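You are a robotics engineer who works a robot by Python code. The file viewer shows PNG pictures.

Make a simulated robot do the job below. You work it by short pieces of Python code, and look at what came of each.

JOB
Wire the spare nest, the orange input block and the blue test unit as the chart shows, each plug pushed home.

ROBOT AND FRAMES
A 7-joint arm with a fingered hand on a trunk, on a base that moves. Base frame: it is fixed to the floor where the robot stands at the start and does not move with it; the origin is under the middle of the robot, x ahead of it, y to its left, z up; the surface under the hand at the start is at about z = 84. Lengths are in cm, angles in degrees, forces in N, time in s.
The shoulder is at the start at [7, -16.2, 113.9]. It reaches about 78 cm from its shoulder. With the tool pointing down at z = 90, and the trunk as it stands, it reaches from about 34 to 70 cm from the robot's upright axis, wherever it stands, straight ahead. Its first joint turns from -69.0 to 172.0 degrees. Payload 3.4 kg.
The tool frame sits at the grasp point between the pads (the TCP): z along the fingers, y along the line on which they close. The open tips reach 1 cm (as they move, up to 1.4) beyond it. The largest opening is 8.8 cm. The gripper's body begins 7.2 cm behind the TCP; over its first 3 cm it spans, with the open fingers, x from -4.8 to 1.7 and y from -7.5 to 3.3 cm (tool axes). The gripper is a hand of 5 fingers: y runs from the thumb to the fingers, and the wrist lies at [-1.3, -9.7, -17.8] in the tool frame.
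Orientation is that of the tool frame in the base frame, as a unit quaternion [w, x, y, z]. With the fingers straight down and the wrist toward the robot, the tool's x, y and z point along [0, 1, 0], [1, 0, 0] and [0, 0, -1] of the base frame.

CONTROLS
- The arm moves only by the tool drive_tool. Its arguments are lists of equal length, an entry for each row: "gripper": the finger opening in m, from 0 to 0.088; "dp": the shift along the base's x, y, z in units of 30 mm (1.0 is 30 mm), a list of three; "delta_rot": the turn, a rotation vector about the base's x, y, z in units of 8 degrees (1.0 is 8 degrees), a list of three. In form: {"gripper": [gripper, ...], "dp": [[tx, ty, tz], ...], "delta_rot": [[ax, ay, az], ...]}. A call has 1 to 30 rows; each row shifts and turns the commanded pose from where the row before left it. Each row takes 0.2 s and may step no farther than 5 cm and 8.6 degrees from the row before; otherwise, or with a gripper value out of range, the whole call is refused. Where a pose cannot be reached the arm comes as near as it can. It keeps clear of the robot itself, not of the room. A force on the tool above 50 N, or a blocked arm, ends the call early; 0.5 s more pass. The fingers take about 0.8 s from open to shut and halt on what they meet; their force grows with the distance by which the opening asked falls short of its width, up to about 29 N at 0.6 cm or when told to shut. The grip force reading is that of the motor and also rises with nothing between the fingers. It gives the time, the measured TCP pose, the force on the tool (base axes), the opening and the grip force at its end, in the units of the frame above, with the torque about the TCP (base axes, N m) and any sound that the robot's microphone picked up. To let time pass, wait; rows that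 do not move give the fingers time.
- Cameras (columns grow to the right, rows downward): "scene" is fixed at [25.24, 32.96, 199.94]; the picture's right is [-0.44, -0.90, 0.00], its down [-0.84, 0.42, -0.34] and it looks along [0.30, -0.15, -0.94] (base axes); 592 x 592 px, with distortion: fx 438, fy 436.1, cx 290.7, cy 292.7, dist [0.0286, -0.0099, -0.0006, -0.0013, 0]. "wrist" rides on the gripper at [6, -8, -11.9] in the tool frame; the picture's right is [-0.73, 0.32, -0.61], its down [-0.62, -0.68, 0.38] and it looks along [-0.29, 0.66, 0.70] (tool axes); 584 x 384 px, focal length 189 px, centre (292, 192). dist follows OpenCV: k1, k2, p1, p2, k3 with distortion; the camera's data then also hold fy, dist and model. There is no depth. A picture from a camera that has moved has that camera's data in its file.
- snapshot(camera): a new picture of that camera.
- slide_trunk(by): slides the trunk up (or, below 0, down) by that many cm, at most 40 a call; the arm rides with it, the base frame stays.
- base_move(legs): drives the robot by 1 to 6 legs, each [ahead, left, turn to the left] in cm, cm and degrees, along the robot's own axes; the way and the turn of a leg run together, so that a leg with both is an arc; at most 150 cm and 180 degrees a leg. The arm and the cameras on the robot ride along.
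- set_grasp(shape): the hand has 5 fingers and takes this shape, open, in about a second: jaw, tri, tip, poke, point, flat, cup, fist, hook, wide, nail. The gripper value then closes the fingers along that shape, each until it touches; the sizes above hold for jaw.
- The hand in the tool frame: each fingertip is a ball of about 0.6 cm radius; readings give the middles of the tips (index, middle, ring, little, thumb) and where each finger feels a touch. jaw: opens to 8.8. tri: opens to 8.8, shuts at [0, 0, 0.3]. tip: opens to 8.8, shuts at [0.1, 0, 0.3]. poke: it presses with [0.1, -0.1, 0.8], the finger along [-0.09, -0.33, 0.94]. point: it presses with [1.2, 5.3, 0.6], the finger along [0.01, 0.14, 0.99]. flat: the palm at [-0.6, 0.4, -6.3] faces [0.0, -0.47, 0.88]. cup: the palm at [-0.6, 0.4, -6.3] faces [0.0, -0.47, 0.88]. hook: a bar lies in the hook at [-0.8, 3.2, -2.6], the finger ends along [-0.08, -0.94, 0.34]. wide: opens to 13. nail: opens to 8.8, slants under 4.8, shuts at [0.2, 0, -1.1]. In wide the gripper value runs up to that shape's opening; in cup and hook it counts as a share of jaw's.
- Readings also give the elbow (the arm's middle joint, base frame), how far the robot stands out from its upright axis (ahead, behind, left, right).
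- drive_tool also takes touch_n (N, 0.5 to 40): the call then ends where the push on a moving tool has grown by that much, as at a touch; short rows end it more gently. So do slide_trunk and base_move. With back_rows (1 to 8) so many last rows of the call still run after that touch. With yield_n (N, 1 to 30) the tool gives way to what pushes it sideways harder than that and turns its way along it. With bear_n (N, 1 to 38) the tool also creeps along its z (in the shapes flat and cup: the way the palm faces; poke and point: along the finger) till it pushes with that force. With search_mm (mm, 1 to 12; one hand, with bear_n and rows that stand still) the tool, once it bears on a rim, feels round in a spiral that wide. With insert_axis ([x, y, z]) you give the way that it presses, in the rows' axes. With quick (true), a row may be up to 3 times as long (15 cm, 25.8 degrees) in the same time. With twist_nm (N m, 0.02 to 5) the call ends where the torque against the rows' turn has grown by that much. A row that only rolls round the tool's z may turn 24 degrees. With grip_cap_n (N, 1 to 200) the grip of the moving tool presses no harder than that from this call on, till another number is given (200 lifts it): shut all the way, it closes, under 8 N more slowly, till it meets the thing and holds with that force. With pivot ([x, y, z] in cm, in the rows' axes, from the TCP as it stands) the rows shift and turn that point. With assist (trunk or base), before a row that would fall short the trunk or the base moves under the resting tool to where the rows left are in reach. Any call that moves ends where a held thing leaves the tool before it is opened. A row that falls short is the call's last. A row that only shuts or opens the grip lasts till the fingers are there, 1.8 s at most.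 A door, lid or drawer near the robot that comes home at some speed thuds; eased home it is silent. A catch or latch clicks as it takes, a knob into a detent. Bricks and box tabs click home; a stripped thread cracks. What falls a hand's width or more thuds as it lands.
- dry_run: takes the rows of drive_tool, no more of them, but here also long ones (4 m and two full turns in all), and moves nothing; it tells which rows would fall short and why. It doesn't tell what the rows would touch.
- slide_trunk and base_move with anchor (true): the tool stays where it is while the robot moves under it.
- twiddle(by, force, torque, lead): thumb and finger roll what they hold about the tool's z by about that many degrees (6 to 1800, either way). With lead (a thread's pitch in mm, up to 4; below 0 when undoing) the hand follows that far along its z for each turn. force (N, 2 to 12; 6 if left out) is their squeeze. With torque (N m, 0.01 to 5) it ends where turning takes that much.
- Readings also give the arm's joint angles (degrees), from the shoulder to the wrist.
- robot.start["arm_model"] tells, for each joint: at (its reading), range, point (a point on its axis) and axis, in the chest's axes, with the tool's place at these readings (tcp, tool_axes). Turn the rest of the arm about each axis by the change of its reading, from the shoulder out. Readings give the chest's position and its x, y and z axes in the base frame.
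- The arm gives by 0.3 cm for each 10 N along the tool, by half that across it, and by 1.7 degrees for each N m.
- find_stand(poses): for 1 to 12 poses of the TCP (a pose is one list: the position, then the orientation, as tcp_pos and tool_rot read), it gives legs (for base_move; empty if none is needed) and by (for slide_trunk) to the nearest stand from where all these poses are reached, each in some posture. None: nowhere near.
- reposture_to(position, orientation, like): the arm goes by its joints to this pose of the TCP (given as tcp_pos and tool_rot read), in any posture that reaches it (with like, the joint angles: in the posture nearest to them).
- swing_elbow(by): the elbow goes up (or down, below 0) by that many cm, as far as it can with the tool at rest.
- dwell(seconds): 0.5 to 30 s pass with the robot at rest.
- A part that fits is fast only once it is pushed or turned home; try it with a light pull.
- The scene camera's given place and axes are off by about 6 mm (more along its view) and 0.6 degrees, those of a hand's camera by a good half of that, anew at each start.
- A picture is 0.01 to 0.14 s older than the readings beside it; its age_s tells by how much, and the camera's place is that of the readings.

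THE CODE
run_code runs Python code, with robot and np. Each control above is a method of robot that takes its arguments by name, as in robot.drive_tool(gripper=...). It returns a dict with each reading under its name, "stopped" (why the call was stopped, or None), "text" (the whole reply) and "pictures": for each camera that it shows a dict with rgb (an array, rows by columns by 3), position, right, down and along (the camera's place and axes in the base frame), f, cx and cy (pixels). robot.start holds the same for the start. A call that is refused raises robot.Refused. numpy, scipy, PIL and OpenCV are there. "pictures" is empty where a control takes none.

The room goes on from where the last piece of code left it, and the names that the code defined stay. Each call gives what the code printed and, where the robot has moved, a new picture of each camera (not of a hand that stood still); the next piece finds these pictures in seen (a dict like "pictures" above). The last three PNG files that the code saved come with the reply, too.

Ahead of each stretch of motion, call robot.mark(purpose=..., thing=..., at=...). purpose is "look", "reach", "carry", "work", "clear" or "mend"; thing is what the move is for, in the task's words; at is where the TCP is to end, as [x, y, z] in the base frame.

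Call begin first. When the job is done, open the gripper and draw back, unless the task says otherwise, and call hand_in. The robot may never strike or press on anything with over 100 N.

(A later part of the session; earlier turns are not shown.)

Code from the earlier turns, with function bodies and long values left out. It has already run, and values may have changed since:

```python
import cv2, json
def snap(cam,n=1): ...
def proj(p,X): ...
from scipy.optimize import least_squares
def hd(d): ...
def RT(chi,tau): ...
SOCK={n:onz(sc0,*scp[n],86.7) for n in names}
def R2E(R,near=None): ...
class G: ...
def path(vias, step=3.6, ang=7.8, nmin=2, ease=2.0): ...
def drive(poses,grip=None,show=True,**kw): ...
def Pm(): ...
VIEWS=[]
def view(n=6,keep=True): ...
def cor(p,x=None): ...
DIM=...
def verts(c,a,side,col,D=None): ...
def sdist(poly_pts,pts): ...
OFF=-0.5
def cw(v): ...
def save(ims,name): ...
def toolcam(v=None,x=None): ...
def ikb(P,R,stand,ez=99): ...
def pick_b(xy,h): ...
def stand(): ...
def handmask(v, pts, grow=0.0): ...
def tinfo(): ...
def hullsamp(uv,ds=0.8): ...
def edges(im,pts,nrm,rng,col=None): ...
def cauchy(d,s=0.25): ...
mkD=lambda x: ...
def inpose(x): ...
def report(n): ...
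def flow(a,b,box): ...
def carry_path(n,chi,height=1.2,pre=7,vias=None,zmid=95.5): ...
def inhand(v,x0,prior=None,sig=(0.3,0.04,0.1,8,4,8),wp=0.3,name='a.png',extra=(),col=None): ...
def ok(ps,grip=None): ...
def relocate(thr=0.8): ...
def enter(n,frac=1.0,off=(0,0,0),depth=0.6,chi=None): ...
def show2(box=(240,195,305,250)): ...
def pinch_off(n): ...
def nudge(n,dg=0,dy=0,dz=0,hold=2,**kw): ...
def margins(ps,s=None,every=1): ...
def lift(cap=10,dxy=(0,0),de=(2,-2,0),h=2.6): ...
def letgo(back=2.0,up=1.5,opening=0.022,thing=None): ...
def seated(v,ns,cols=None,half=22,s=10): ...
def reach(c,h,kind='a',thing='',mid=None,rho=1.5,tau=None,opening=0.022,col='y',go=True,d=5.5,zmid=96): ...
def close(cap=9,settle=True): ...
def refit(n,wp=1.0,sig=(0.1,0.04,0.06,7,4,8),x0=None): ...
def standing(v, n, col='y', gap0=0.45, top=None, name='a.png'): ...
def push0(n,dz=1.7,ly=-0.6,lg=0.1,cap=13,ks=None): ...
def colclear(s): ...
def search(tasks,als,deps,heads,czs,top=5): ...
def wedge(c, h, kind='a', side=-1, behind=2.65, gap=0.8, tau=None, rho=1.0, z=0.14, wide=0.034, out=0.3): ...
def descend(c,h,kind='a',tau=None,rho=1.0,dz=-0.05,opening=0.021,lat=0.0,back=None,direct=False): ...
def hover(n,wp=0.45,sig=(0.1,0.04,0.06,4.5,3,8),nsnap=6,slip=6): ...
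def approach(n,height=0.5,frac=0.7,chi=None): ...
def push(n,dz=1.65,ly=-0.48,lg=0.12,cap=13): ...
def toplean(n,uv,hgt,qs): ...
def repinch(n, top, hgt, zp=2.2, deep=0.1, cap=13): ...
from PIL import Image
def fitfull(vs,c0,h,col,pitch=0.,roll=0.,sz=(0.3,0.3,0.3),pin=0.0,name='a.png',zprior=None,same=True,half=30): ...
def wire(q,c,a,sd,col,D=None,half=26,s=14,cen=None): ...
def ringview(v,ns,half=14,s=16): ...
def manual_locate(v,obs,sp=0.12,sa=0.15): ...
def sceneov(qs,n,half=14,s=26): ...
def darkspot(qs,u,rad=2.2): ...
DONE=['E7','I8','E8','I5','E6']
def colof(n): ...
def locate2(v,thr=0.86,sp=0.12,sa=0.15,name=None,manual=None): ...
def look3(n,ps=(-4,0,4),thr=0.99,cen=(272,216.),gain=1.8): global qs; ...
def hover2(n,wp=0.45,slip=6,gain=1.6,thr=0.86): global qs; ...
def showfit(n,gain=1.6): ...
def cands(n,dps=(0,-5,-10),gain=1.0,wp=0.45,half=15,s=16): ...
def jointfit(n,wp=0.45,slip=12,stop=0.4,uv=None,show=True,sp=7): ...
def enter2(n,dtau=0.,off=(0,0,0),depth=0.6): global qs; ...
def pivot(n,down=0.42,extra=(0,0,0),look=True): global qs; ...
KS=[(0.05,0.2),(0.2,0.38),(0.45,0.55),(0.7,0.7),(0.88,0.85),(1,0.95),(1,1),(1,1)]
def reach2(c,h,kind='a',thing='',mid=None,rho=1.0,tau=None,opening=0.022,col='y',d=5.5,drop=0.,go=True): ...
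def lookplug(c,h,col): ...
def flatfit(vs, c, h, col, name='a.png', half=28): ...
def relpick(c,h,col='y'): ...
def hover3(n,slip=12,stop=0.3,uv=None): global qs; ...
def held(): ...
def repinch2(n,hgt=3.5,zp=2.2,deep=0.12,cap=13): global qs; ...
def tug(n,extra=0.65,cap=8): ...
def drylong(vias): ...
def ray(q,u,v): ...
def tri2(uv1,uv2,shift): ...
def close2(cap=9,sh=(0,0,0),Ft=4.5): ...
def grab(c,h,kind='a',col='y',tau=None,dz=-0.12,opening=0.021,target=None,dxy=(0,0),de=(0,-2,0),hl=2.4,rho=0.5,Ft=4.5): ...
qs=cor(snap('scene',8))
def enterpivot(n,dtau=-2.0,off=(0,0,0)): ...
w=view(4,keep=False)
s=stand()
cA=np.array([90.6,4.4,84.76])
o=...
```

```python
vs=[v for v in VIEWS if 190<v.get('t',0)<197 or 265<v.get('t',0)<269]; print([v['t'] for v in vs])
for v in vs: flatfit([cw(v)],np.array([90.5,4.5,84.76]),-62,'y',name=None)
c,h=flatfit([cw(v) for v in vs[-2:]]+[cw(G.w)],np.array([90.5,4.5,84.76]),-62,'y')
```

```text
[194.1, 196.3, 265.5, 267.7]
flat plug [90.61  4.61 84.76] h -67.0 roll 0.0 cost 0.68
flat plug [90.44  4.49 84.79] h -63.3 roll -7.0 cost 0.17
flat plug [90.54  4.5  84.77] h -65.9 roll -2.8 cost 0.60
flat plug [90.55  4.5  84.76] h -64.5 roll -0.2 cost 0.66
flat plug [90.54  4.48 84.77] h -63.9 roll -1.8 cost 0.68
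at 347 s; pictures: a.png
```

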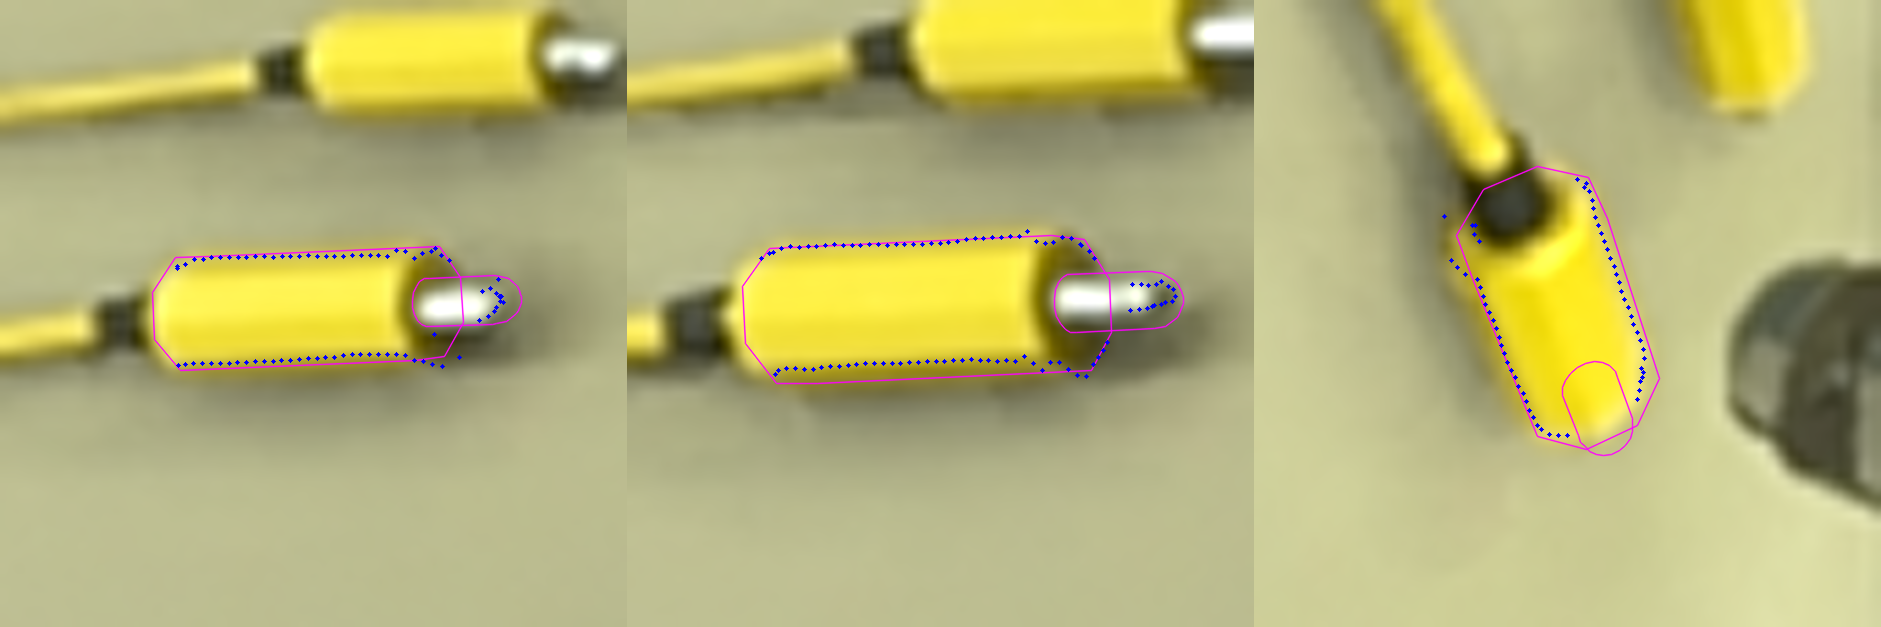

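```python
c=np.array([90.5,4.52,84.76]); h=-63.
r=descend(c,h,'b',tau=-44,rho=0.5,dz=-0.08,opening=0.021); rel=relpick(c,h)
```

```text
target [90.34  4.91 84.89]
t 349.2 P [90.14  4.94 84.89] e [ 26.98 -43.87   0.39] dP [-0.17  0.07 -0.1 ] F [-0.3, 0.2, 1.0] open 2.16 0.1 q [ 37  37 -43  54  -5 -55  28] elb 108 cz 127.04 | touch: [[0.19, 1.83, 0.99], -, -, -, -] / joints allow a turn about the tool's z of: [40.0, -50.0]
 idx [-0.03  1.66  0.27] touch [0.19 1.83 0.99] rel [0.22 0.17 0.72] down 0.67; thumb [ 0.02 -1.82  0.17] []
located by [] [] dx [0. 0. 0. 0. 0. 0.] true-cmd [-0.12  0.09 -0.23] true-read [ 0.05  0.02 -0.13]
flat plug [90.49  5.01 84.76] h -64.3 roll 0.2 cost 0.24
mid [90.19  4.78 84.61] plug rel: along -0.06 y 0.37 z 0.15
at 349 s; pictures: scene, wrist, a.png
```

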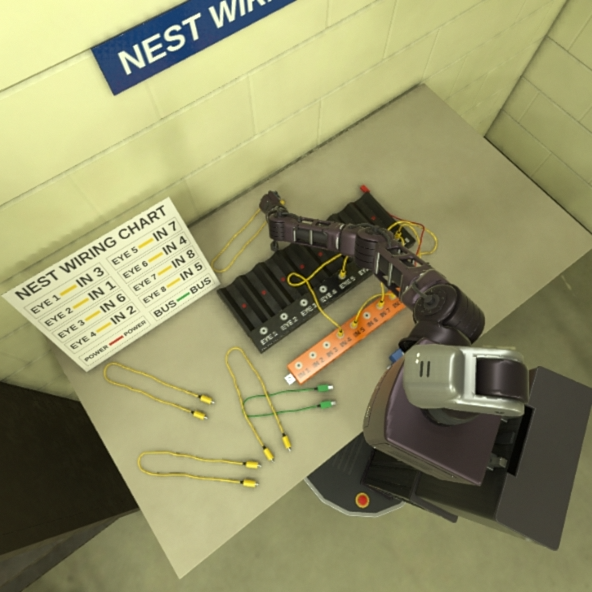

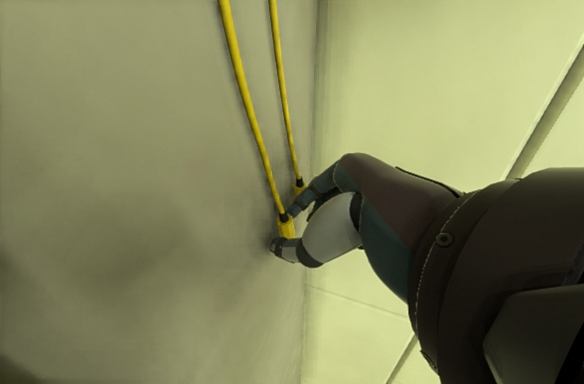

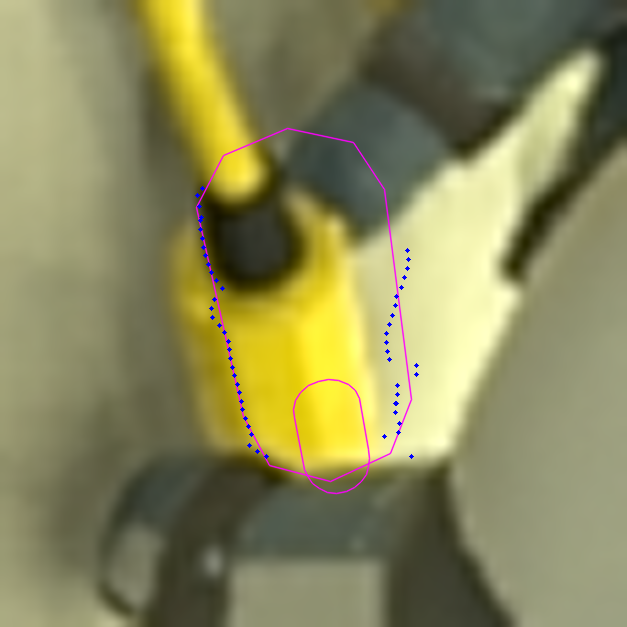

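```python
BOOT=dict(l=0.78,r0=0.36,r1=0.25)
def bootpts(c,a,sd,col):
    D=DIM[col]; sd=sd-(sd@a)*a; sd/=np.linalg.norm(sd); u=np.cross(a,sd); t=np.linspace(0,2*np.pi,20,endpoint=False); ring=np.cos(t)[:,None]*sd+np.sin(t)[:,None]*u; b=c-a*D['L']/2
    return b+BOOT['r0']*ring,b-a*BOOT['l']+BOOT['r1']*ring
def wireb(q,c,a,sd,col,half=22,s=14,cen=None,gain=1.0):
    cen=np.round(proj(q,c) if cen is None else cen); q=dict(q); q['rgb']=np.clip(np.asarray(q['rgb'],float)*gain,0,255); im=wire(q,c,a,sd,col,half=half,s=s,cen=cen)
    for R_ in bootpts(c,a,sd,col): cv2.polylines(im,[np.round((proj(q,R_)-cen+half)*s).astype(np.int32)],True,(255,255,255),1)
    return im
w=view(8,keep=False); G.w=w; locate2(w); qt=toolcam(w); ims=[]
for dz in(0.0,0.15,0.3):
    ct=G.Rt.T@(c-G.Pt-[0,0,dz]); ims.append(wireb(qt,ct,G.Rt.T@hd(h),G.Rt.T@hd(h+90),'y',half=20,s=13,cen=np.array([287,226.]))); print(dz,ct)
v=vs[-1]; ims.append(wireb(cw(v),np.array([90.74,-9.27,84.77]),hd(94.9),hd(184.9),'y',half=20,s=13,cen=np.array([290,228.])))
save(ims,'a.png'); save([wireb(cw(v),np.array([90.55,4.5,84.76]),hd(-64),hd(26),'y',half=30,s=13)],'b.png')
```

```text
located by [] [] dx [0. 0. 0. 0. 0. 0.] true-cmd [-0.12  0.09 -0.23] true-read [ 0.05  0.02 -0.13]
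0.0 [-0.38  0.08  0.37]
0.15 [-0.28  0.08  0.48]
0.3 [-0.18  0.08  0.58]
at 349 s; pictures: b.png
```

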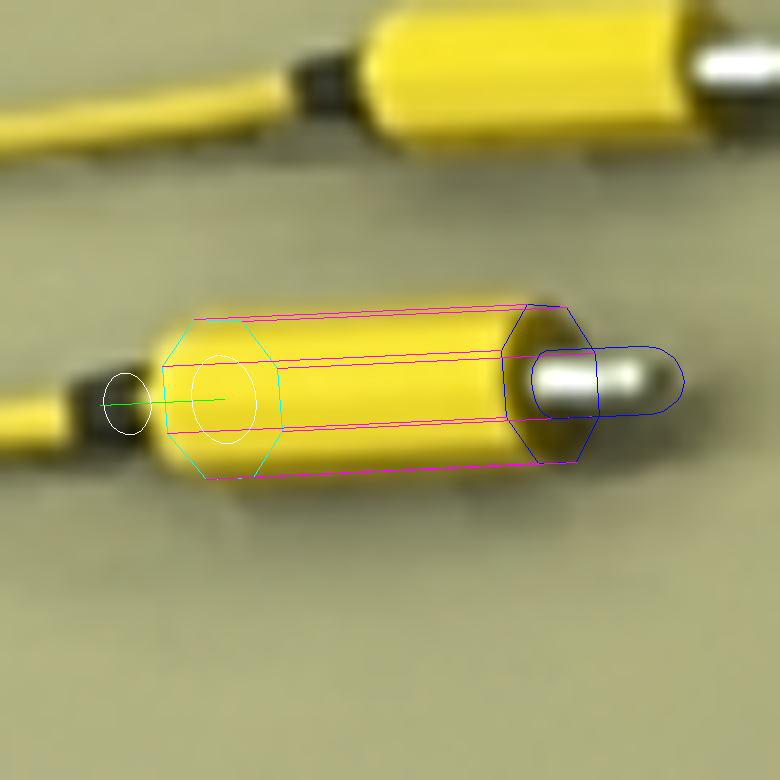

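```python
BOOT.update(l=1.0,r0=0.38,r1=0.27); ims=[]
for dz in(0.0,0.15,0.3):
    ct=G.Rt.T@(c-G.Pt-[0,0,dz]); ims.append(wireb(qt,ct,G.Rt.T@hd(h),G.Rt.T@hd(h+90),'y',half=20,s=13,cen=np.array([287,226.])))
Image.fromarray(np.hstack(ims)).save('c.png')
```

```text
at 349 s; pictures: c.png
```

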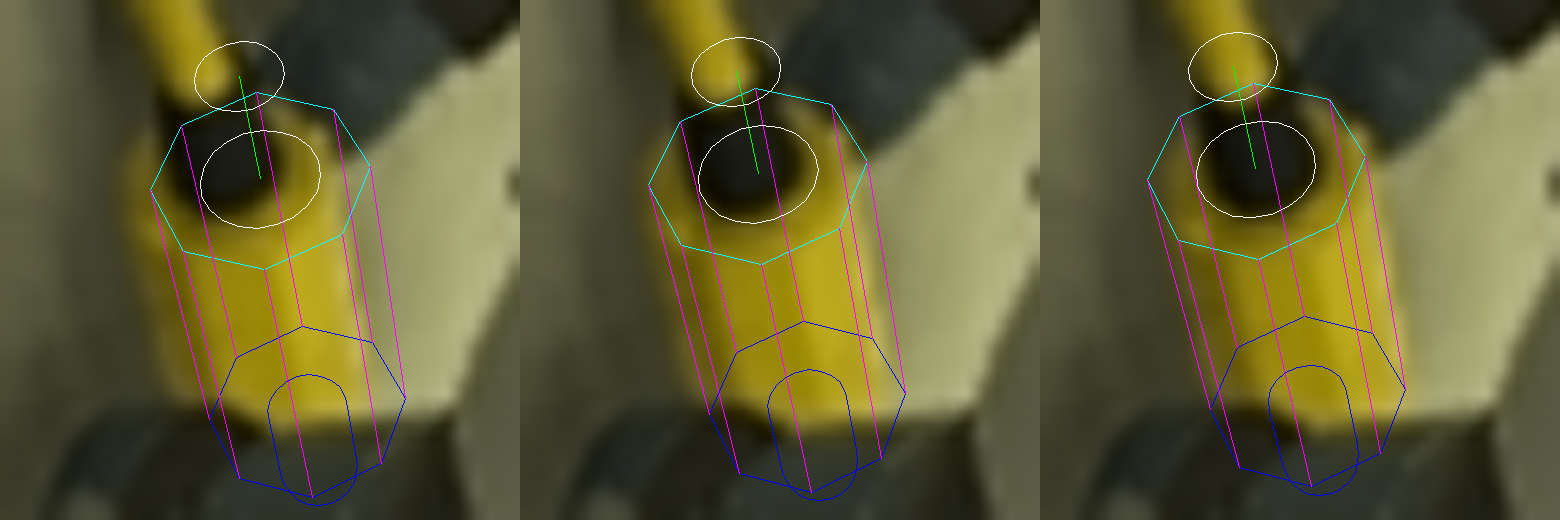

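```python
def bfeat(q,x,col):
    c,a,sd=inpose(x); D=DIM[col]; b0,b1=bootpts(c,a,sd,col); cen1=b1.mean(0); cord=cen1+(b1-cen1)*(0.2/BOOT['r1'])
    return proj(q,verts(c,a,sd,col))+OFF,proj(q,np.vstack([b0,b1]))+OFF,proj(q,np.vstack([cord,cord-a*1.0]))+OFF,proj(q,c+a)-proj(q,c-a)
def bmeas(q,v,x,col,rng):
    im=np.asarray(q['rgb'],np.float32); ub,uo,uc,ax=bfeat(q,x,col); ax=ax/np.linalg.norm(ax); out=[]
    p,n=hullsamp(ub); k=(np.abs(n@ax)<0.45)&~handmask(v,p,0.10); out.append(edges(im,p[k],n[k],rng,col) if k.any() else (np.zeros((0,2)),np.zeros(0)))
    p,n=hullsamp(uo); k=(n@ax>0.15)&(sdist(ub,p)<-1.2); out.append(edges(im,p[k],-n[k],rng,None))
    p,n=hullsamp(uc); k=(n@ax>0.5); out.append(edges(im,p[k],n[k],rng,None))
    return [(e,np.clip(s/25,0,1)) for e,s in out]
def inhandb(v,x0,prior,sig,col='y',spot=None,stop=0.3,name='a.png',gain=1.5):
    q=toolcam(v); tips=v['tips']; G.mid=(tips[0]+tips[4])/2+[0,0.04,0]; x=np.r_[x0,0,0].astype(float); prior=np.array(prior,float); sig=np.array(sig); D=DIM[col]
    tp=lambda x:(lambda c,a,s:proj(qs,G.Pt+G.Rt@(c-a*(D['L']/2+0.35))))(*inpose(x))
    for rng in(2.5,1.8,1.2,1.2):
        M=bmeas(q,v,x[:6],col,rng); s=0.3 if rng<2 else 0.8
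        def f(x):
            F=bfeat(q,x[:6],col); o=[w_*m[1]*cauchy(sdist(u,m[0]),s)/0.3 for u,m,w_ in zip(F,M,(0.6,0.6,0.6)) if len(m[0])]+[(x[:6]-prior)/sig,x[6:]/stop]
            if spot is not None: o.append((tp(x[:6])+x[6:]-spot)/0.05)
            return np.concatenate(o)
        o=least_squares(f,x,x_scale=[1,1,1,30,30,30,1,1]); x=o.x
    sd_=np.sqrt(np.diag(np.linalg.inv(o.jac.T@o.jac))); c,a,sd=inpose(x[:6]); G.cost=o.cost
    print('in hand (b)',x[:6],'sd',sd_[:5].round(2),'cost %.1f'%o.cost,[len(m[0]) for m in M],'spot res',x[6:])
    cen=np.array([287,226.]); im=wireb(q,c,a,sd,col,half=22,s=16,cen=cen,gain=gain)
    for m in M:
        for p,w_ in zip(*m): cv2.circle(im,tuple(int(t) for t in (p-OFF-cen+22)*16),2,(0,0,255) if w_>0.5 else (255,0,0),-1)
    if name: save([im],name)
    return x[:6],c,a,sd,im
P1=G.P+0.1*hd(G.e[0])-[0,0,0.14]
r=drive([(P1,G.R)]*3,[G.grip,G.grip,0.0],grip_cap_n=9); tinfo()
G.w=view(5,keep=False); pr=[0.35,0,-0.03,134,0,0]
G.x,G.c,G.a,G.side,_=inhandb(G.w,pr,pr,(0.15,0.04,0.12,1.5,4,8)); G.x0=G.x.copy()
```

```text
t 350.5 P [90.41  5.08 84.9 ] e [ 26.93 -43.86   0.09] dP [0.01 0.17 0.05] F [2.0, 0.2, 4.4] open 0.71 2.1 q [ 37  37 -43  53  -6 -55  28] elb 108 cz 127.08 | mean force: [0.25, 0.01, 4.13] / touch: [[0.21, 1.44, 0.99], -, -, -, [-0.02, -0.65, 0.3]] / joints allow a turn about the tool's z of: [40.0, -50.0]
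 idx [0.   1.27 0.51] touch [0.21 1.44 0.99] rel [0.21 0.17 0.48] down 0.49; thumb [-0.04 -1.26  0.23] touch [-0.02 -0.65  0.3 ] rel [0.02 0.61 0.07] down 0.07; []
in hand (b) [  0.16   0.03  -0.   134.85   0.45   5.13] sd [0.09 0.04 0.02 1.   1.88] cost 6.2 [29, 16, 7] spot res [0. 0.]
at 350 s; pictures: scene, wrist, a.png
```

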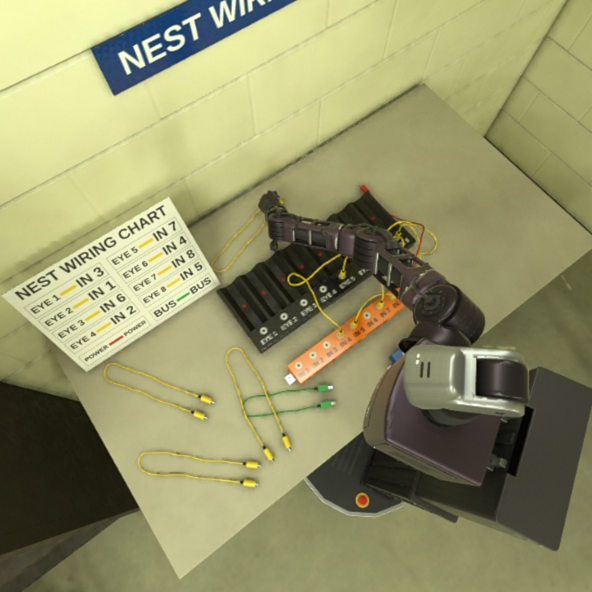

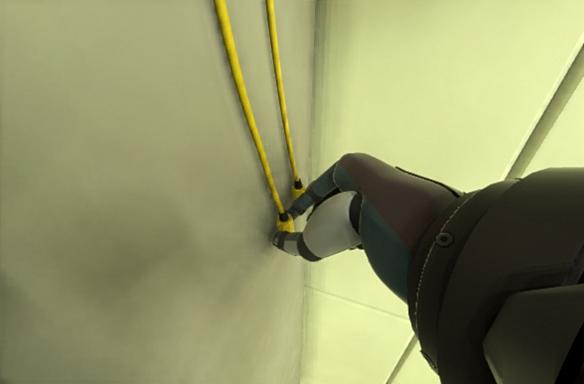

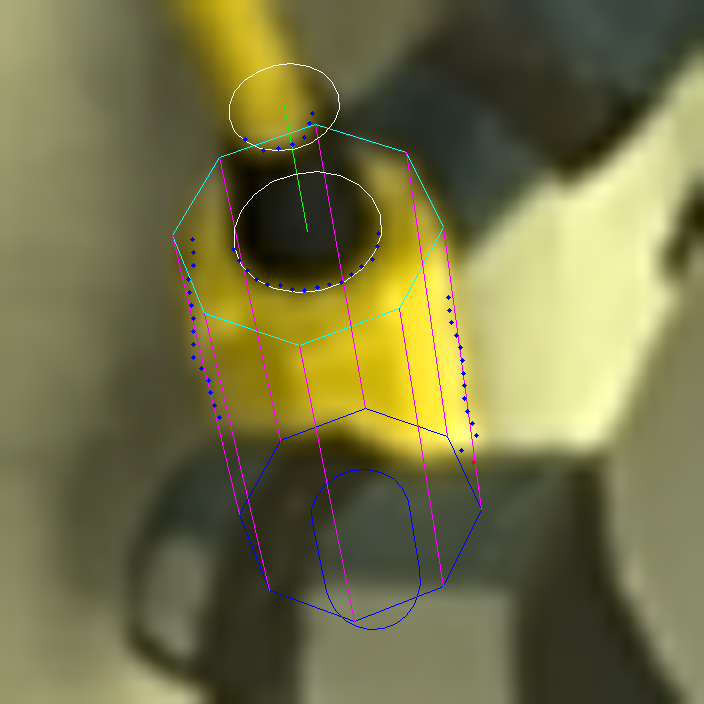

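```python
robot.mark(purpose='carry',thing=G.thing,at=(SOCK['E3']+[0,0,1.5]).tolist())
P1=G.P.copy(); first=[(P1+[0,0,z],G.R) for z in(0.07,0.12,0.15,0.25)]; G.P=first[-1][0]
ps=first+path([(P1+[-0.8,0,2.6],G.e+[0,3,0])],step=1.2,ease=1); G.P=P1
r=drive(ps,0.0,grip_cap_n=10); tinfo()
G.w=view(5,keep=False); pr=G.x.copy(); pr[0]=0.25
G.x,G.c,G.a,G.side,_=inhandb(G.w,G.x,pr,(0.12,0.04,0.12,2.5,4,8)); G.x0=G.x.copy()
```

```text
t 352.4 P [89.59  4.99 87.34] e [ 27.07 -41.05   0.72] dP [-0.01  0.08 -0.11] F [-0.7, 0.1, -0.3] open 0.63 4.5 q [ 35  41 -41  64   0 -61  25] elb 108 cz 127.05 | touch: [[0.11, 0.65, 0.37], -, -, -, [-0.04, -0.72, 0.3]] / joints allow a turn about the tool's z of: [60.0, -60.0]
 idx [0.11 1.   0.4 ] touch [0.11 0.65 0.37] rel [ 0.   -0.35 -0.03] down -0.03; thumb [-0.04 -1.26  0.23] touch [-0.04 -0.72  0.3 ] rel [0.   0.54 0.07] down 0.06; []
in hand (b) [  0.18   0.05  -0.02 136.01   1.23   9.41] sd [0.08 0.03 0.02 1.08 1.5 ] cost 2.9 [28, 16, 7] spot res [0. 0.]
at 352 s; pictures: scene, wrist, a.png
```

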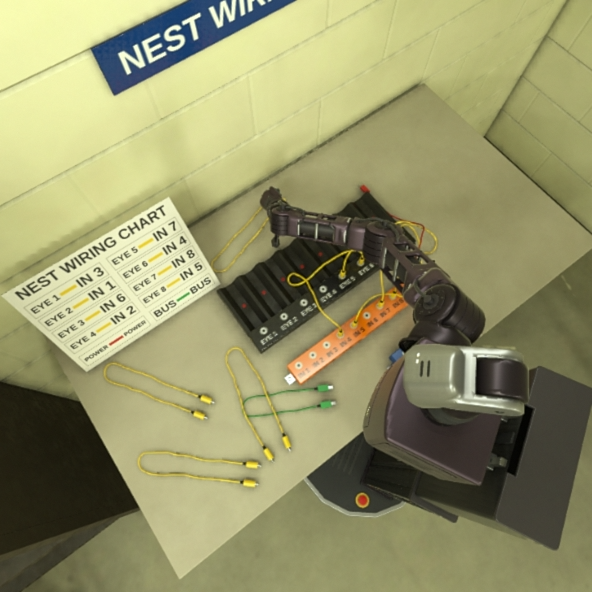

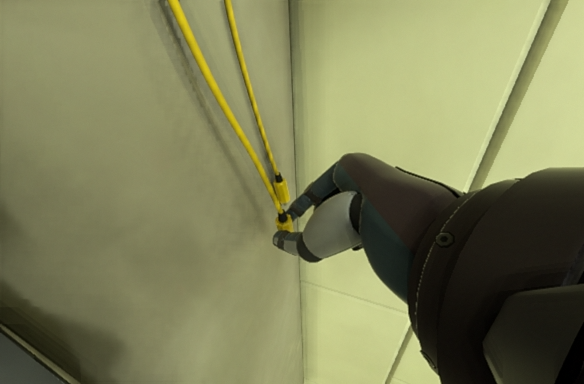

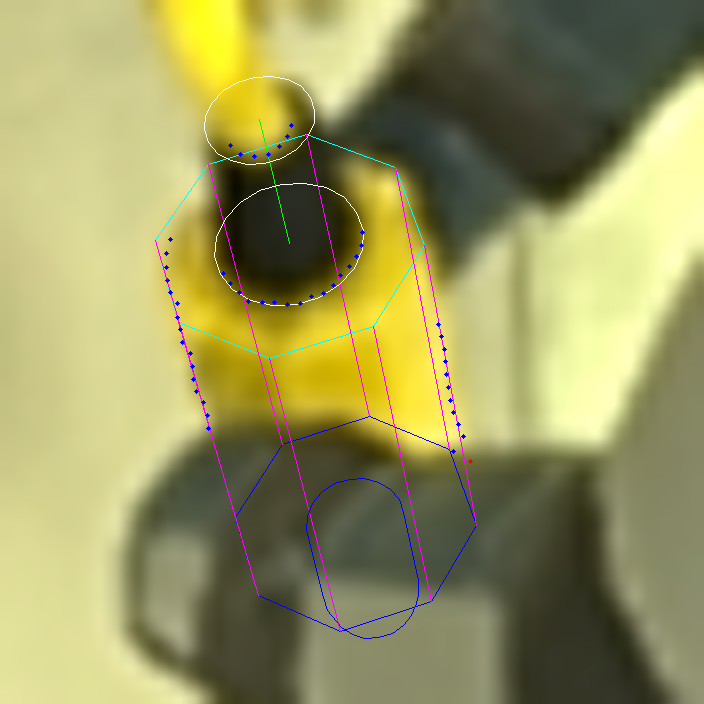

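```python
def hoverb(n,sp=7,uv=None,stop=0.3):
    global qs
    w=view(6); G.w=w; locate2(w); qs=cor(snap('scene',6)); G.bias=G.Pt-Pm(); best=None; pr=G.x0.copy(); sig=(0.08,0.04,0.06,sp,4,8)
    for dp in(0,-6,6):
        x0=G.x.copy(); x0[3]+=dp; o=inhandb(w,x0,pr,sig,name=None)
        if best is None or G.cost<best[0]: best=(G.cost,o)
    G.x,G.c,G.a,G.side,im=best[1]; u=proj(qs,G.Pt+G.Rt@(G.c-G.a*1.68)); ds=darkspot(qs,u,2.5); print('top seen-model px',None if ds is None else ds-u)
    save([im,sceneov(qs,n)[12:716,12:716]],'a.png'); return report(n)
ps=carry_path('E3',30,height=1.1,pre=0,vias=lambda P0,e0,Ph,ei:[(np.array([85,8,96.]),e0+(ei-e0)*0.25),(np.array([71,15,102.]),e0+(ei-e0)*0.7),(np.array([58.5,14.5,100.]),e0+(ei-e0)*0.97)])
print(ps[-1][0],R2E(ps[-1][1]),margins(ps,every=2).round())
if held() and ok(ps,0.0):
    r=drive(ps,0.0); tinfo()
    if held(): hoverb('E3')
```

```text
[58.44 12.53 91.35] [30.   46.01  1.23] [30. 28. 31. 34. 27. 16. 13. 22.]
16 rows: every row is in reach
t 356.1 P [58.47 12.46 91.17] e [29.98 45.94  1.48] dP [ 0.03 -0.07 -0.18] F [-0.5, 0.3, -0.9] open 0.59 4.7 q [-28  66 -11 118  61 -14  47] elb 114 cz 127.09 | touch: [[0.0, 0.74, 0.35], -, -, -, [-0.01, -0.58, 0.33]] / joints allow a turn about the tool's z of: [190.0, 0.0]
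 idx [-0.08  1.04  0.32] touch [0.   0.74 0.35] rel [ 0.08 -0.3   0.03] down -0.04; thumb [ 0.01 -1.04  0.2 ] touch [-0.01 -0.58  0.33] rel [-0.02  0.46  0.13] down 0.12; []
located by ['E1', 'E2', 'E4'] [] dx [-0.04  0.03 -0.08 -0.02 -0.04  0.  ] true-cmd [-0.04 -0.1  -0.1 ] true-read [-0.07 -0.03  0.08]
in hand (b) [  0.14   0.02  -0.17 137.39   4.82  15.  ] sd [0.07 0.03 0.03 1.12 1.28] cost 7.5 [22, 16, 7] spot res [0. 0.]
in hand (b) [  0.2    0.03  -0.11 125.2    1.48   5.77] sd [0.07 0.04 0.02 1.19 1.57] cost 16.8 [22, 16, 6] spot res [0. 0.]
in hand (b) [  0.14   0.02  -0.17 137.46   4.84  14.61] sd [0.07 0.03 0.03 1.13 1.28] cost 7.5 [22, 16, 7] spot res [0. 0.]
top seen-model px [-0.36  0.74]
tip-socket [ 0.18 -0.06  1.14] lean [3.53 0.32] camera z 104.0
at 356 s; pictures: scene, wrist, a.png
```

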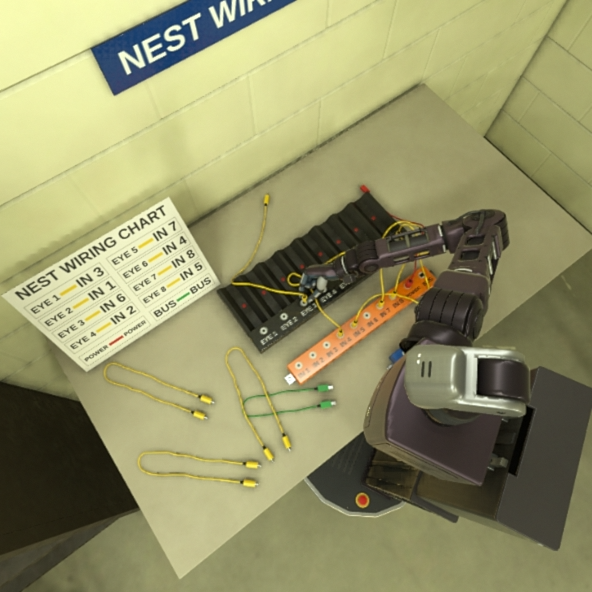

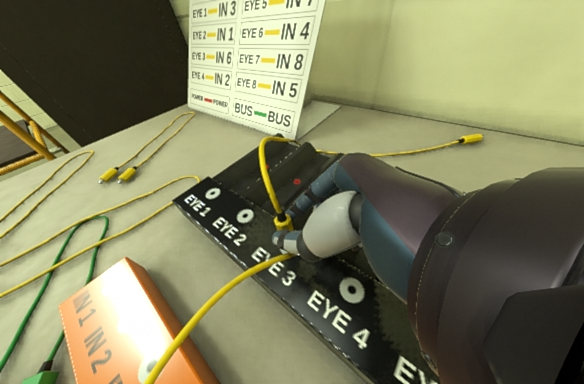

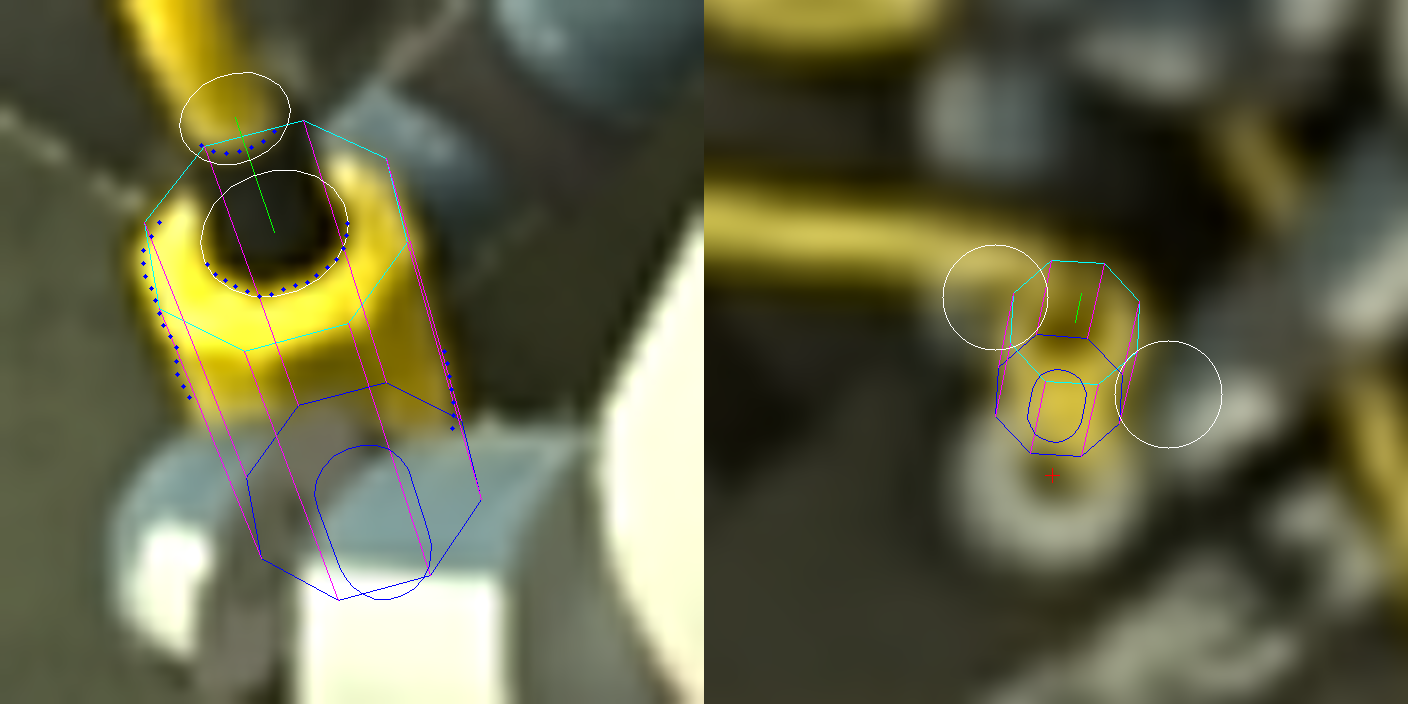

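```python
_jointfit_a=jointfit
def jointfit(n,wp=0.45,slip=12,stop=0.4,uv=None,show=True,sp=7):
    if G.x[3]<90: return _jointfit_a(n,wp,slip,stop,uv,show,sp)
    G.x,G.c,G.a,G.side,im=inhandb(G.w,G.x,G.x0,(0.1,0.04,0.08,sp,4,8),name=None); u=proj(qs,G.Pt+G.Rt@(G.c-G.a*1.68)); ds=darkspot(qs,u,2.5); print('top seen-model px',None if ds is None else ds-u)
    save([im,sceneov(qs,n)[12:716,12:716]],'a.png'); return report(n)
r=enter2('E3',dtau=0.0,off=(0.02,0.02,0))
```

```text
t 358.4 P [58.24 12.6  90.29] e [29.98 45.94  1.48] dP [0. 0. 0.] F [-1.0, 0.4, 1.2] open 0.3 5.1 q [-26  65 -13 117  61 -14  46] elb 114 cz 127.1 | touch: [[0.06, 0.58, 0.46], -, -, -, [0.05, -0.78, 0.37]] / joints allow a turn about the tool's z of: [190.0, 0.0] / stopped in row 8: the force on the tool changed by as much as was asked; the commanded pose now lies on the row's line, as far along as the tool got
STOPPED: stopped in row 8: the force on the tool changed by as much as was asked; the commanded pose now lies on the row's line, as far along as the tool got
 idx [0.09 0.92 0.52] touch [0.06 0.58 0.46] rel [-0.03 -0.34 -0.06] down -0.03; thumb [ 0.13 -1.25  0.3 ] touch [ 0.05 -0.78  0.37] rel [-0.08  0.47  0.07] down 0.12; []
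tip at [-0.04  0.08  0.26]
pinch-socket: g -0.20 y -0.33 z 2.75 force g -0.8 y -0.7 z 1.2
located by ['E1', 'E2', 'E4'] [] dx [ 0.01  0.08 -0.03 -0.05 -0.02 -0.03] true-cmd [-0.04 -0.06 -0.09] true-read [-0.04 -0.06 -0.09]
in hand (b) [  0.07   0.07  -0.05 136.91   5.54  19.18] sd [0.08 0.03 0.03 1.02 1.35] cost 4.6 [25, 16, 7] spot res [0. 0.]
top seen-model px [-0.42  0.68]
tip-socket [-0.14  0.1   0.17] lean [4.07 1.17] camera z 103.0
at 359 s; pictures: scene, wrist, a.png
```

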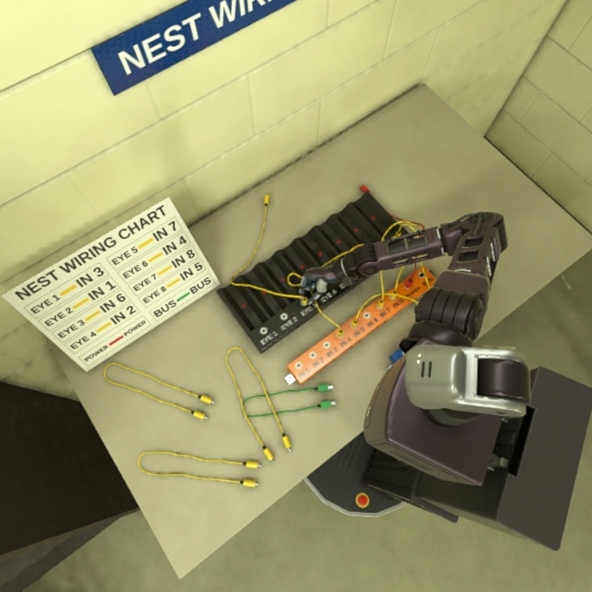

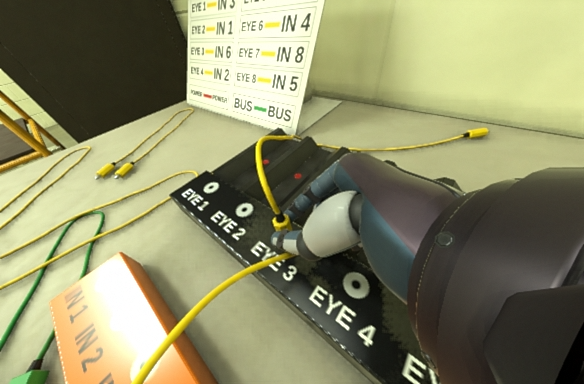

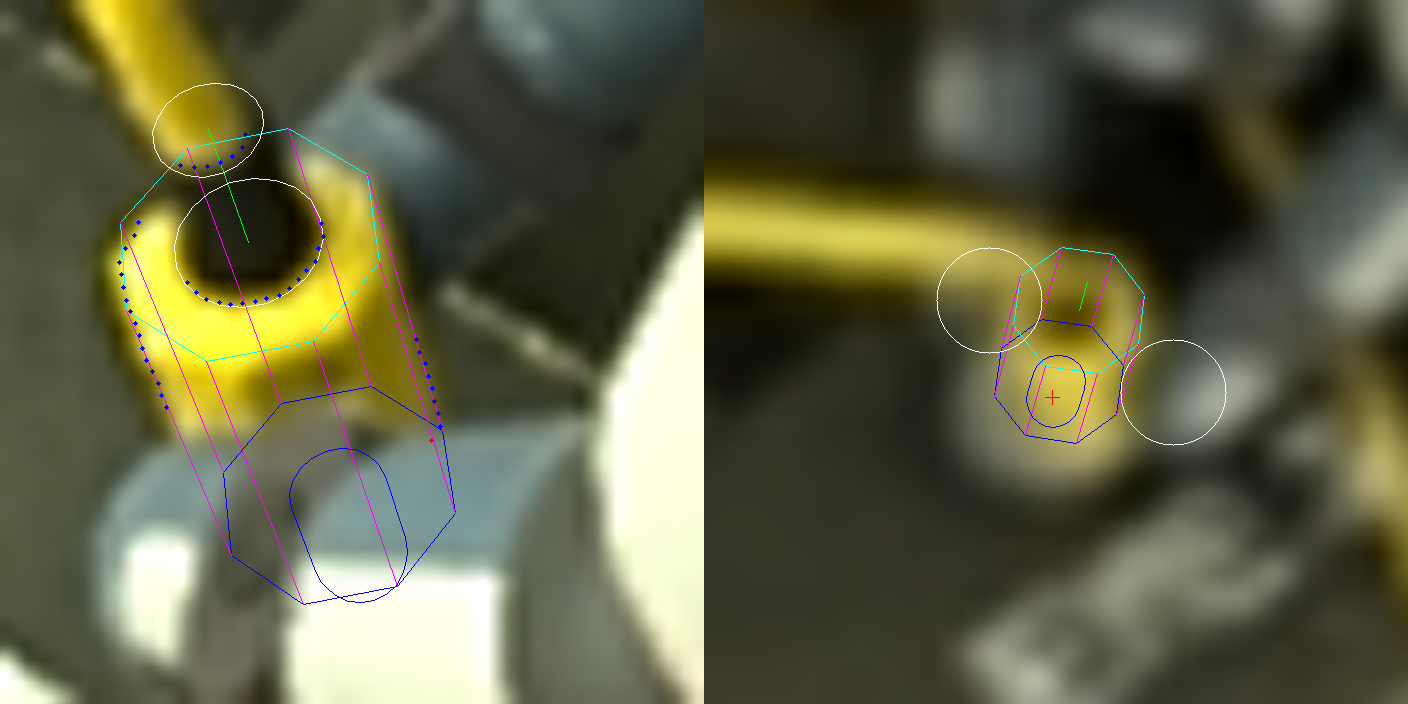

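```python
qs=cor(snap('scene',16)); w=view(12,keep=False); G.w=w; locate2(w)
def scn(X,half=9,s=40,gain=1.3):
    u0=np.round(proj(qs,X)).astype(int); im=np.clip(qs['rgb'][u0[1]-half:u0[1]+half,u0[0]-half:u0[0]+half].astype(np.float32),0,255)
    bl=cv2.GaussianBlur(im,(0,0),1.0); im=im+0.9*(im-bl)
    im=np.clip(cv2.resize(im,None,fx=s,fy=s,interpolation=cv2.INTER_LANCZOS4)*gain,0,255).astype(np.uint8).copy(); return im,lambda Y:np.round((proj(qs,Y)-u0+half)*s).astype(np.int32)
ims=[]; t=np.linspace(0,2*np.pi,40); ring=np.c_[np.cos(t),np.sin(t),0*t]
for n,gap in(('E3',1.03),('I4',0.1)):
    im,T_=scn(SOCK[n]+[0,0,2]); cv2.polylines(im,[T_(SOCK[n]+0.92*ring)],True,(255,0,0),1)
    for z in(gap,gap+2.65): cv2.polylines(im,[T_(SOCK[n]+[0,0,z]+0.66*ring)],True,(0,0,255),1)
    cv2.polylines(im,[T_(SOCK[n]+[0,0,gap+2.65]+0.38*ring)],True,(255,255,255),1); ims.append(im)
Image.fromarray(np.hstack(ims)).save('a.png')
qt=toolcam(w); ims=[]
for yw in(5.5,1,-3):
    pr=G.x.copy(); pr[4]=yw; pr[0]=0.3; x,c_,a_,sd_,im=inhandb(w,pr,pr,(0.05,0.08,0.1,5,0.2,8),name=None,gain=1.1); print('   tip',G.Pt+G.Rt@(c_+a_*2.355)-SOCK['E3'],'lean',np.degrees((G.Rt@a_)[:2]),'top',darkspot(qs,proj(qs,G.Pt+G.Rt@(c_-a_*1.68)),3)-proj(qs,G.Pt+G.Rt@(c_-a_*1.68))); ims.append(im[:,60:580])
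Image.fromarray(np.hstack(ims)).save('b.png')
```

```text
located by ['E1', 'E2', 'E4'] [] dx [ 0.01  0.09 -0.02 -0.05 -0.02 -0.03] true-cmd [-0.04 -0.07 -0.09] true-read [-0.04 -0.07 -0.09]
in hand (b) [  0.27   0.17  -0.12 137.17   5.49  22.58] sd [0.05 0.03 0.02 0.69 0.2 ] cost 3.5 [25, 15, 7] spot res [0. 0.]
   tip [-0.07  0.21 -0.03] lean [4.16 0.92] top [0.14 0.43]
in hand (b) [  0.29   0.1   -0.08 139.7    1.01  24.02] sd [0.05 0.03 0.03 0.84 0.2 ] cost 4.2 [25, 15, 7] spot res [0. 0.]
   tip [-0.23 -0.07 -0.06] lean [ 1.55 -3.51] top [0.3  0.42]
in hand (b) [  0.31   0.04  -0.04 141.94  -2.98  24.82] sd [0.04 0.03 0.03 0.92 0.2 ] cost 5.2 [25, 15, 6] spot res [0. 0.]
   tip [-0.37 -0.32 -0.07] lean [-0.79 -7.42] top [0.44 0.41]
at 359 s; pictures: a.png, b.png
```

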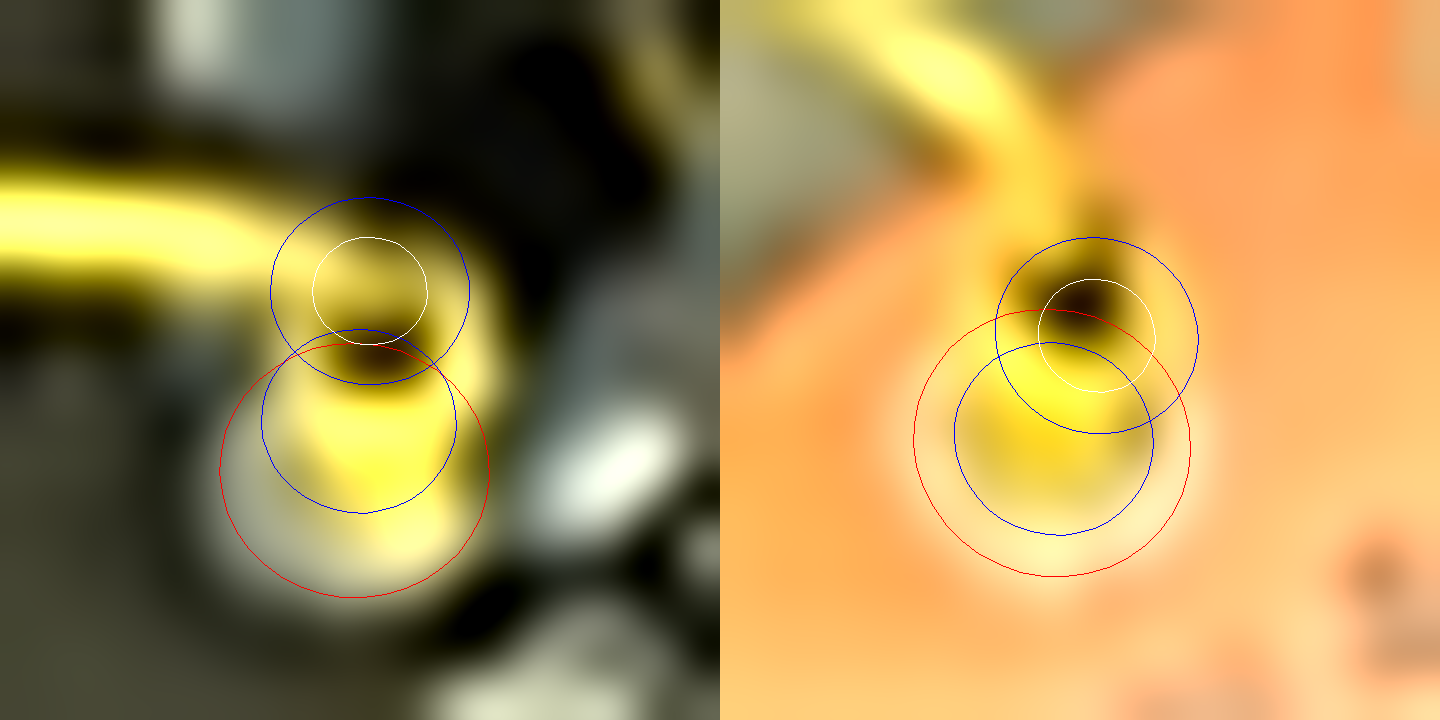

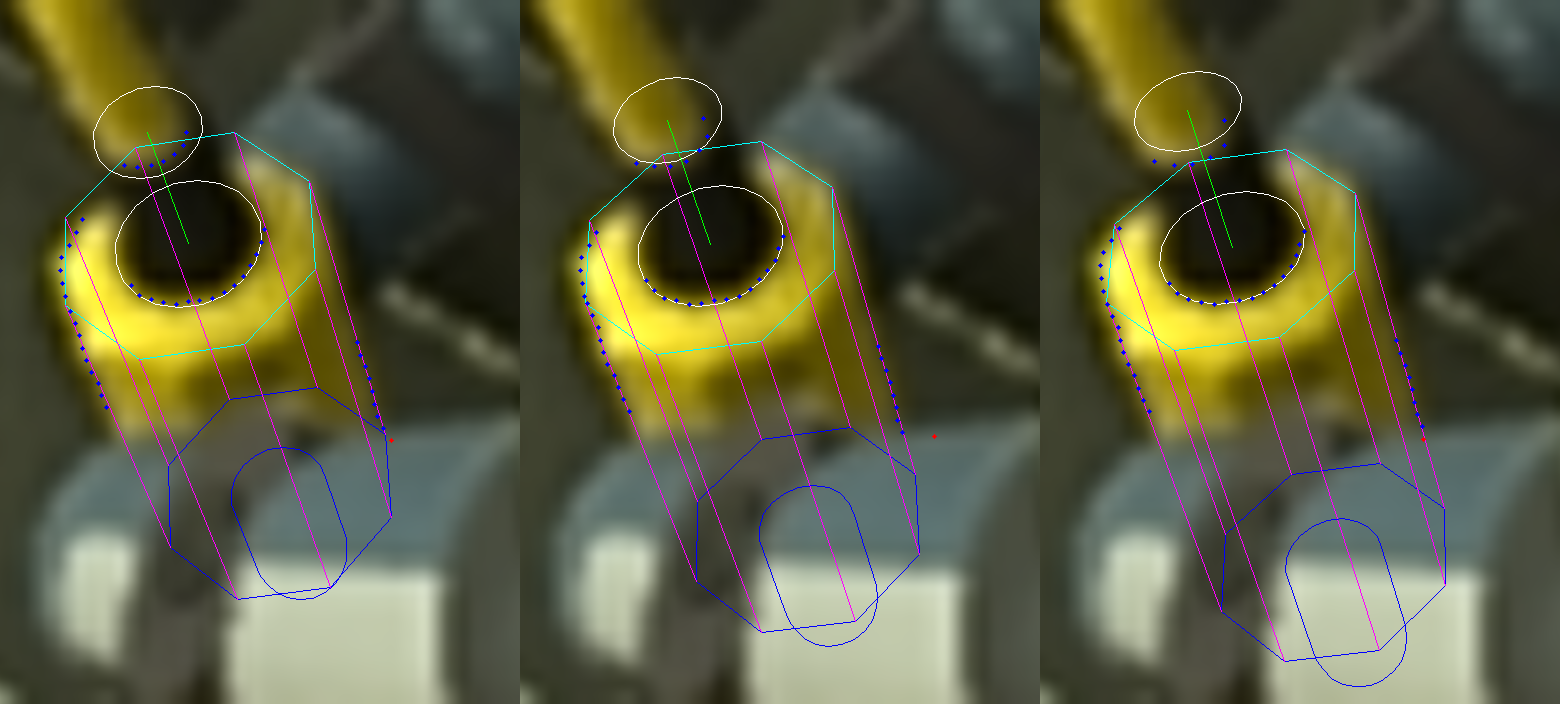

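```python
pr=G.x.copy(); pr[4]=-0.3; pr[0]=0.28; G.x,G.c,G.a,G.side,im=inhandb(w,pr,pr,(0.03,0.08,0.1,5,0.2,8),name=None); d=report('E3'); G.bias=G.Pt-Pm()
robot.mark(purpose='mend',thing=G.thing,at=(G.P-d*[1,1,0]-[0,0,0.3]).tolist())
P1=G.P.copy(); sh=np.array([0.25,0.17,0])
r=drive([(P1+[0,0,0.2],G.R),(P1+0.4*sh+[0,0,0.3],G.R),(P1+sh+[0,0,0.25],G.R)],0.0)
r=drive([(P1+sh+[0,0,z],G.R) for z in np.arange(0.12,-0.6,-0.11)],0.0,touch_n=2.0); tinfo()
def lookb(n,al=0.28,yaw=0.):
    global qs
    G.w=w=view(8,keep=False); locate2(w); qs=cor(snap('scene',10)); G.bias=G.Pt-Pm(); pinch_off(n)
    pr=G.x.copy(); pr[4]=yaw; pr[0]=al; G.x,G.c,G.a,G.side,im=inhandb(w,pr,pr,(0.03,0.08,0.1,5,1.5,8),name=None,gain=1.1); d=report(n)
    im2,T_=scn(SOCK[n]+[0,0,2],s=39); cv2.polylines(im2,[T_(SOCK[n]+0.92*ring)],True,(255,0,0),1)
    for z in(1.03+d[2],3.68+d[2]): cv2.polylines(im2,[T_(SOCK[n]+[0,0,z]+0.66*ring)],True,(0,0,255),1)
    Image.fromarray(np.hstack([im[:702],im2])).save('a.png'); return d
lookb('E3')
```

```text
in hand (b) [  0.28   0.07  -0.06 140.43  -0.29  22.71] sd [0.03 0.02 0.02 0.85 0.2 ] cost 4.2 [25, 15, 6] spot res [0. 0.]
tip-socket [-0.28 -0.17 -0.05] lean [ 0.79 -4.79] camera z 103.0
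t 360.4 P [58.6  12.86 90.5 ] e [30.08 45.82  1.48] dP [ 0.11  0.09 -0.04] F [-0.1, 0.3, -0.3] open 0.37 4.7 q [-25  64 -13 117  62 -14  46] elb 113 cz 127.1 | touch: [[0.09, 0.57, 0.37], -, -, -, [0.0, -0.85, 0.31]] / joints allow a turn about the tool's z of: [190.0, 0.0]
t 361.9 P [58.66 13.02 90.15] e [30.05 45.88  1.39] dP [0. 0. 0.] F [0.1, 0.2, 0.7] open 0.32 5.2 q [-24  64 -14 116  62 -14  45] elb 113 cz 127.1 | touch: [[0.04, 0.65, 0.47], -, -, -, [0.01, -0.87, 0.25]] / joints allow a turn about the tool's z of: [190.0, 0.0] / stopped in row 5: the force on the tool changed by as much as was asked; the commanded pose now lies on the row's line, as far along as the tool got
STOPPED: stopped in row 5: the force on the tool changed by as much as was asked; the commanded pose now lies on the row's line, as far along as the tool got
 idx [-0.02  0.87  0.36] touch [0.04 0.65 0.47] rel [ 0.06 -0.22  0.11] down 0.03; thumb [ 0.03 -1.13  0.37] touch [ 0.01 -0.87  0.25] rel [-0.02  0.26 -0.12] down -0.06; []
located by ['E1', 'E2', 'E4'] [] dx [ 0.05  0.01 -0.02 -0.02 -0.03 -0.07] true-cmd [-0.16 -0.18 -0.05] true-read [-0.16 -0.18 -0.05]
pinch-socket: g -0.16 y 0.13 z 2.44 force g -0.1 y 0.2 z 0.7
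in hand (b) [  0.28   0.09  -0.1  139.93   0.52  23.57] sd [0.03 0.03 0.03 1.19 1.32] cost 4.8 [22, 15, 7] spot res [0. 0.]
tip-socket [ 0.1   0.15 -0.19] lean [ 1.07 -3.99] camera z 102.9
at 362 s; pictures: scene, wrist, a.png
```

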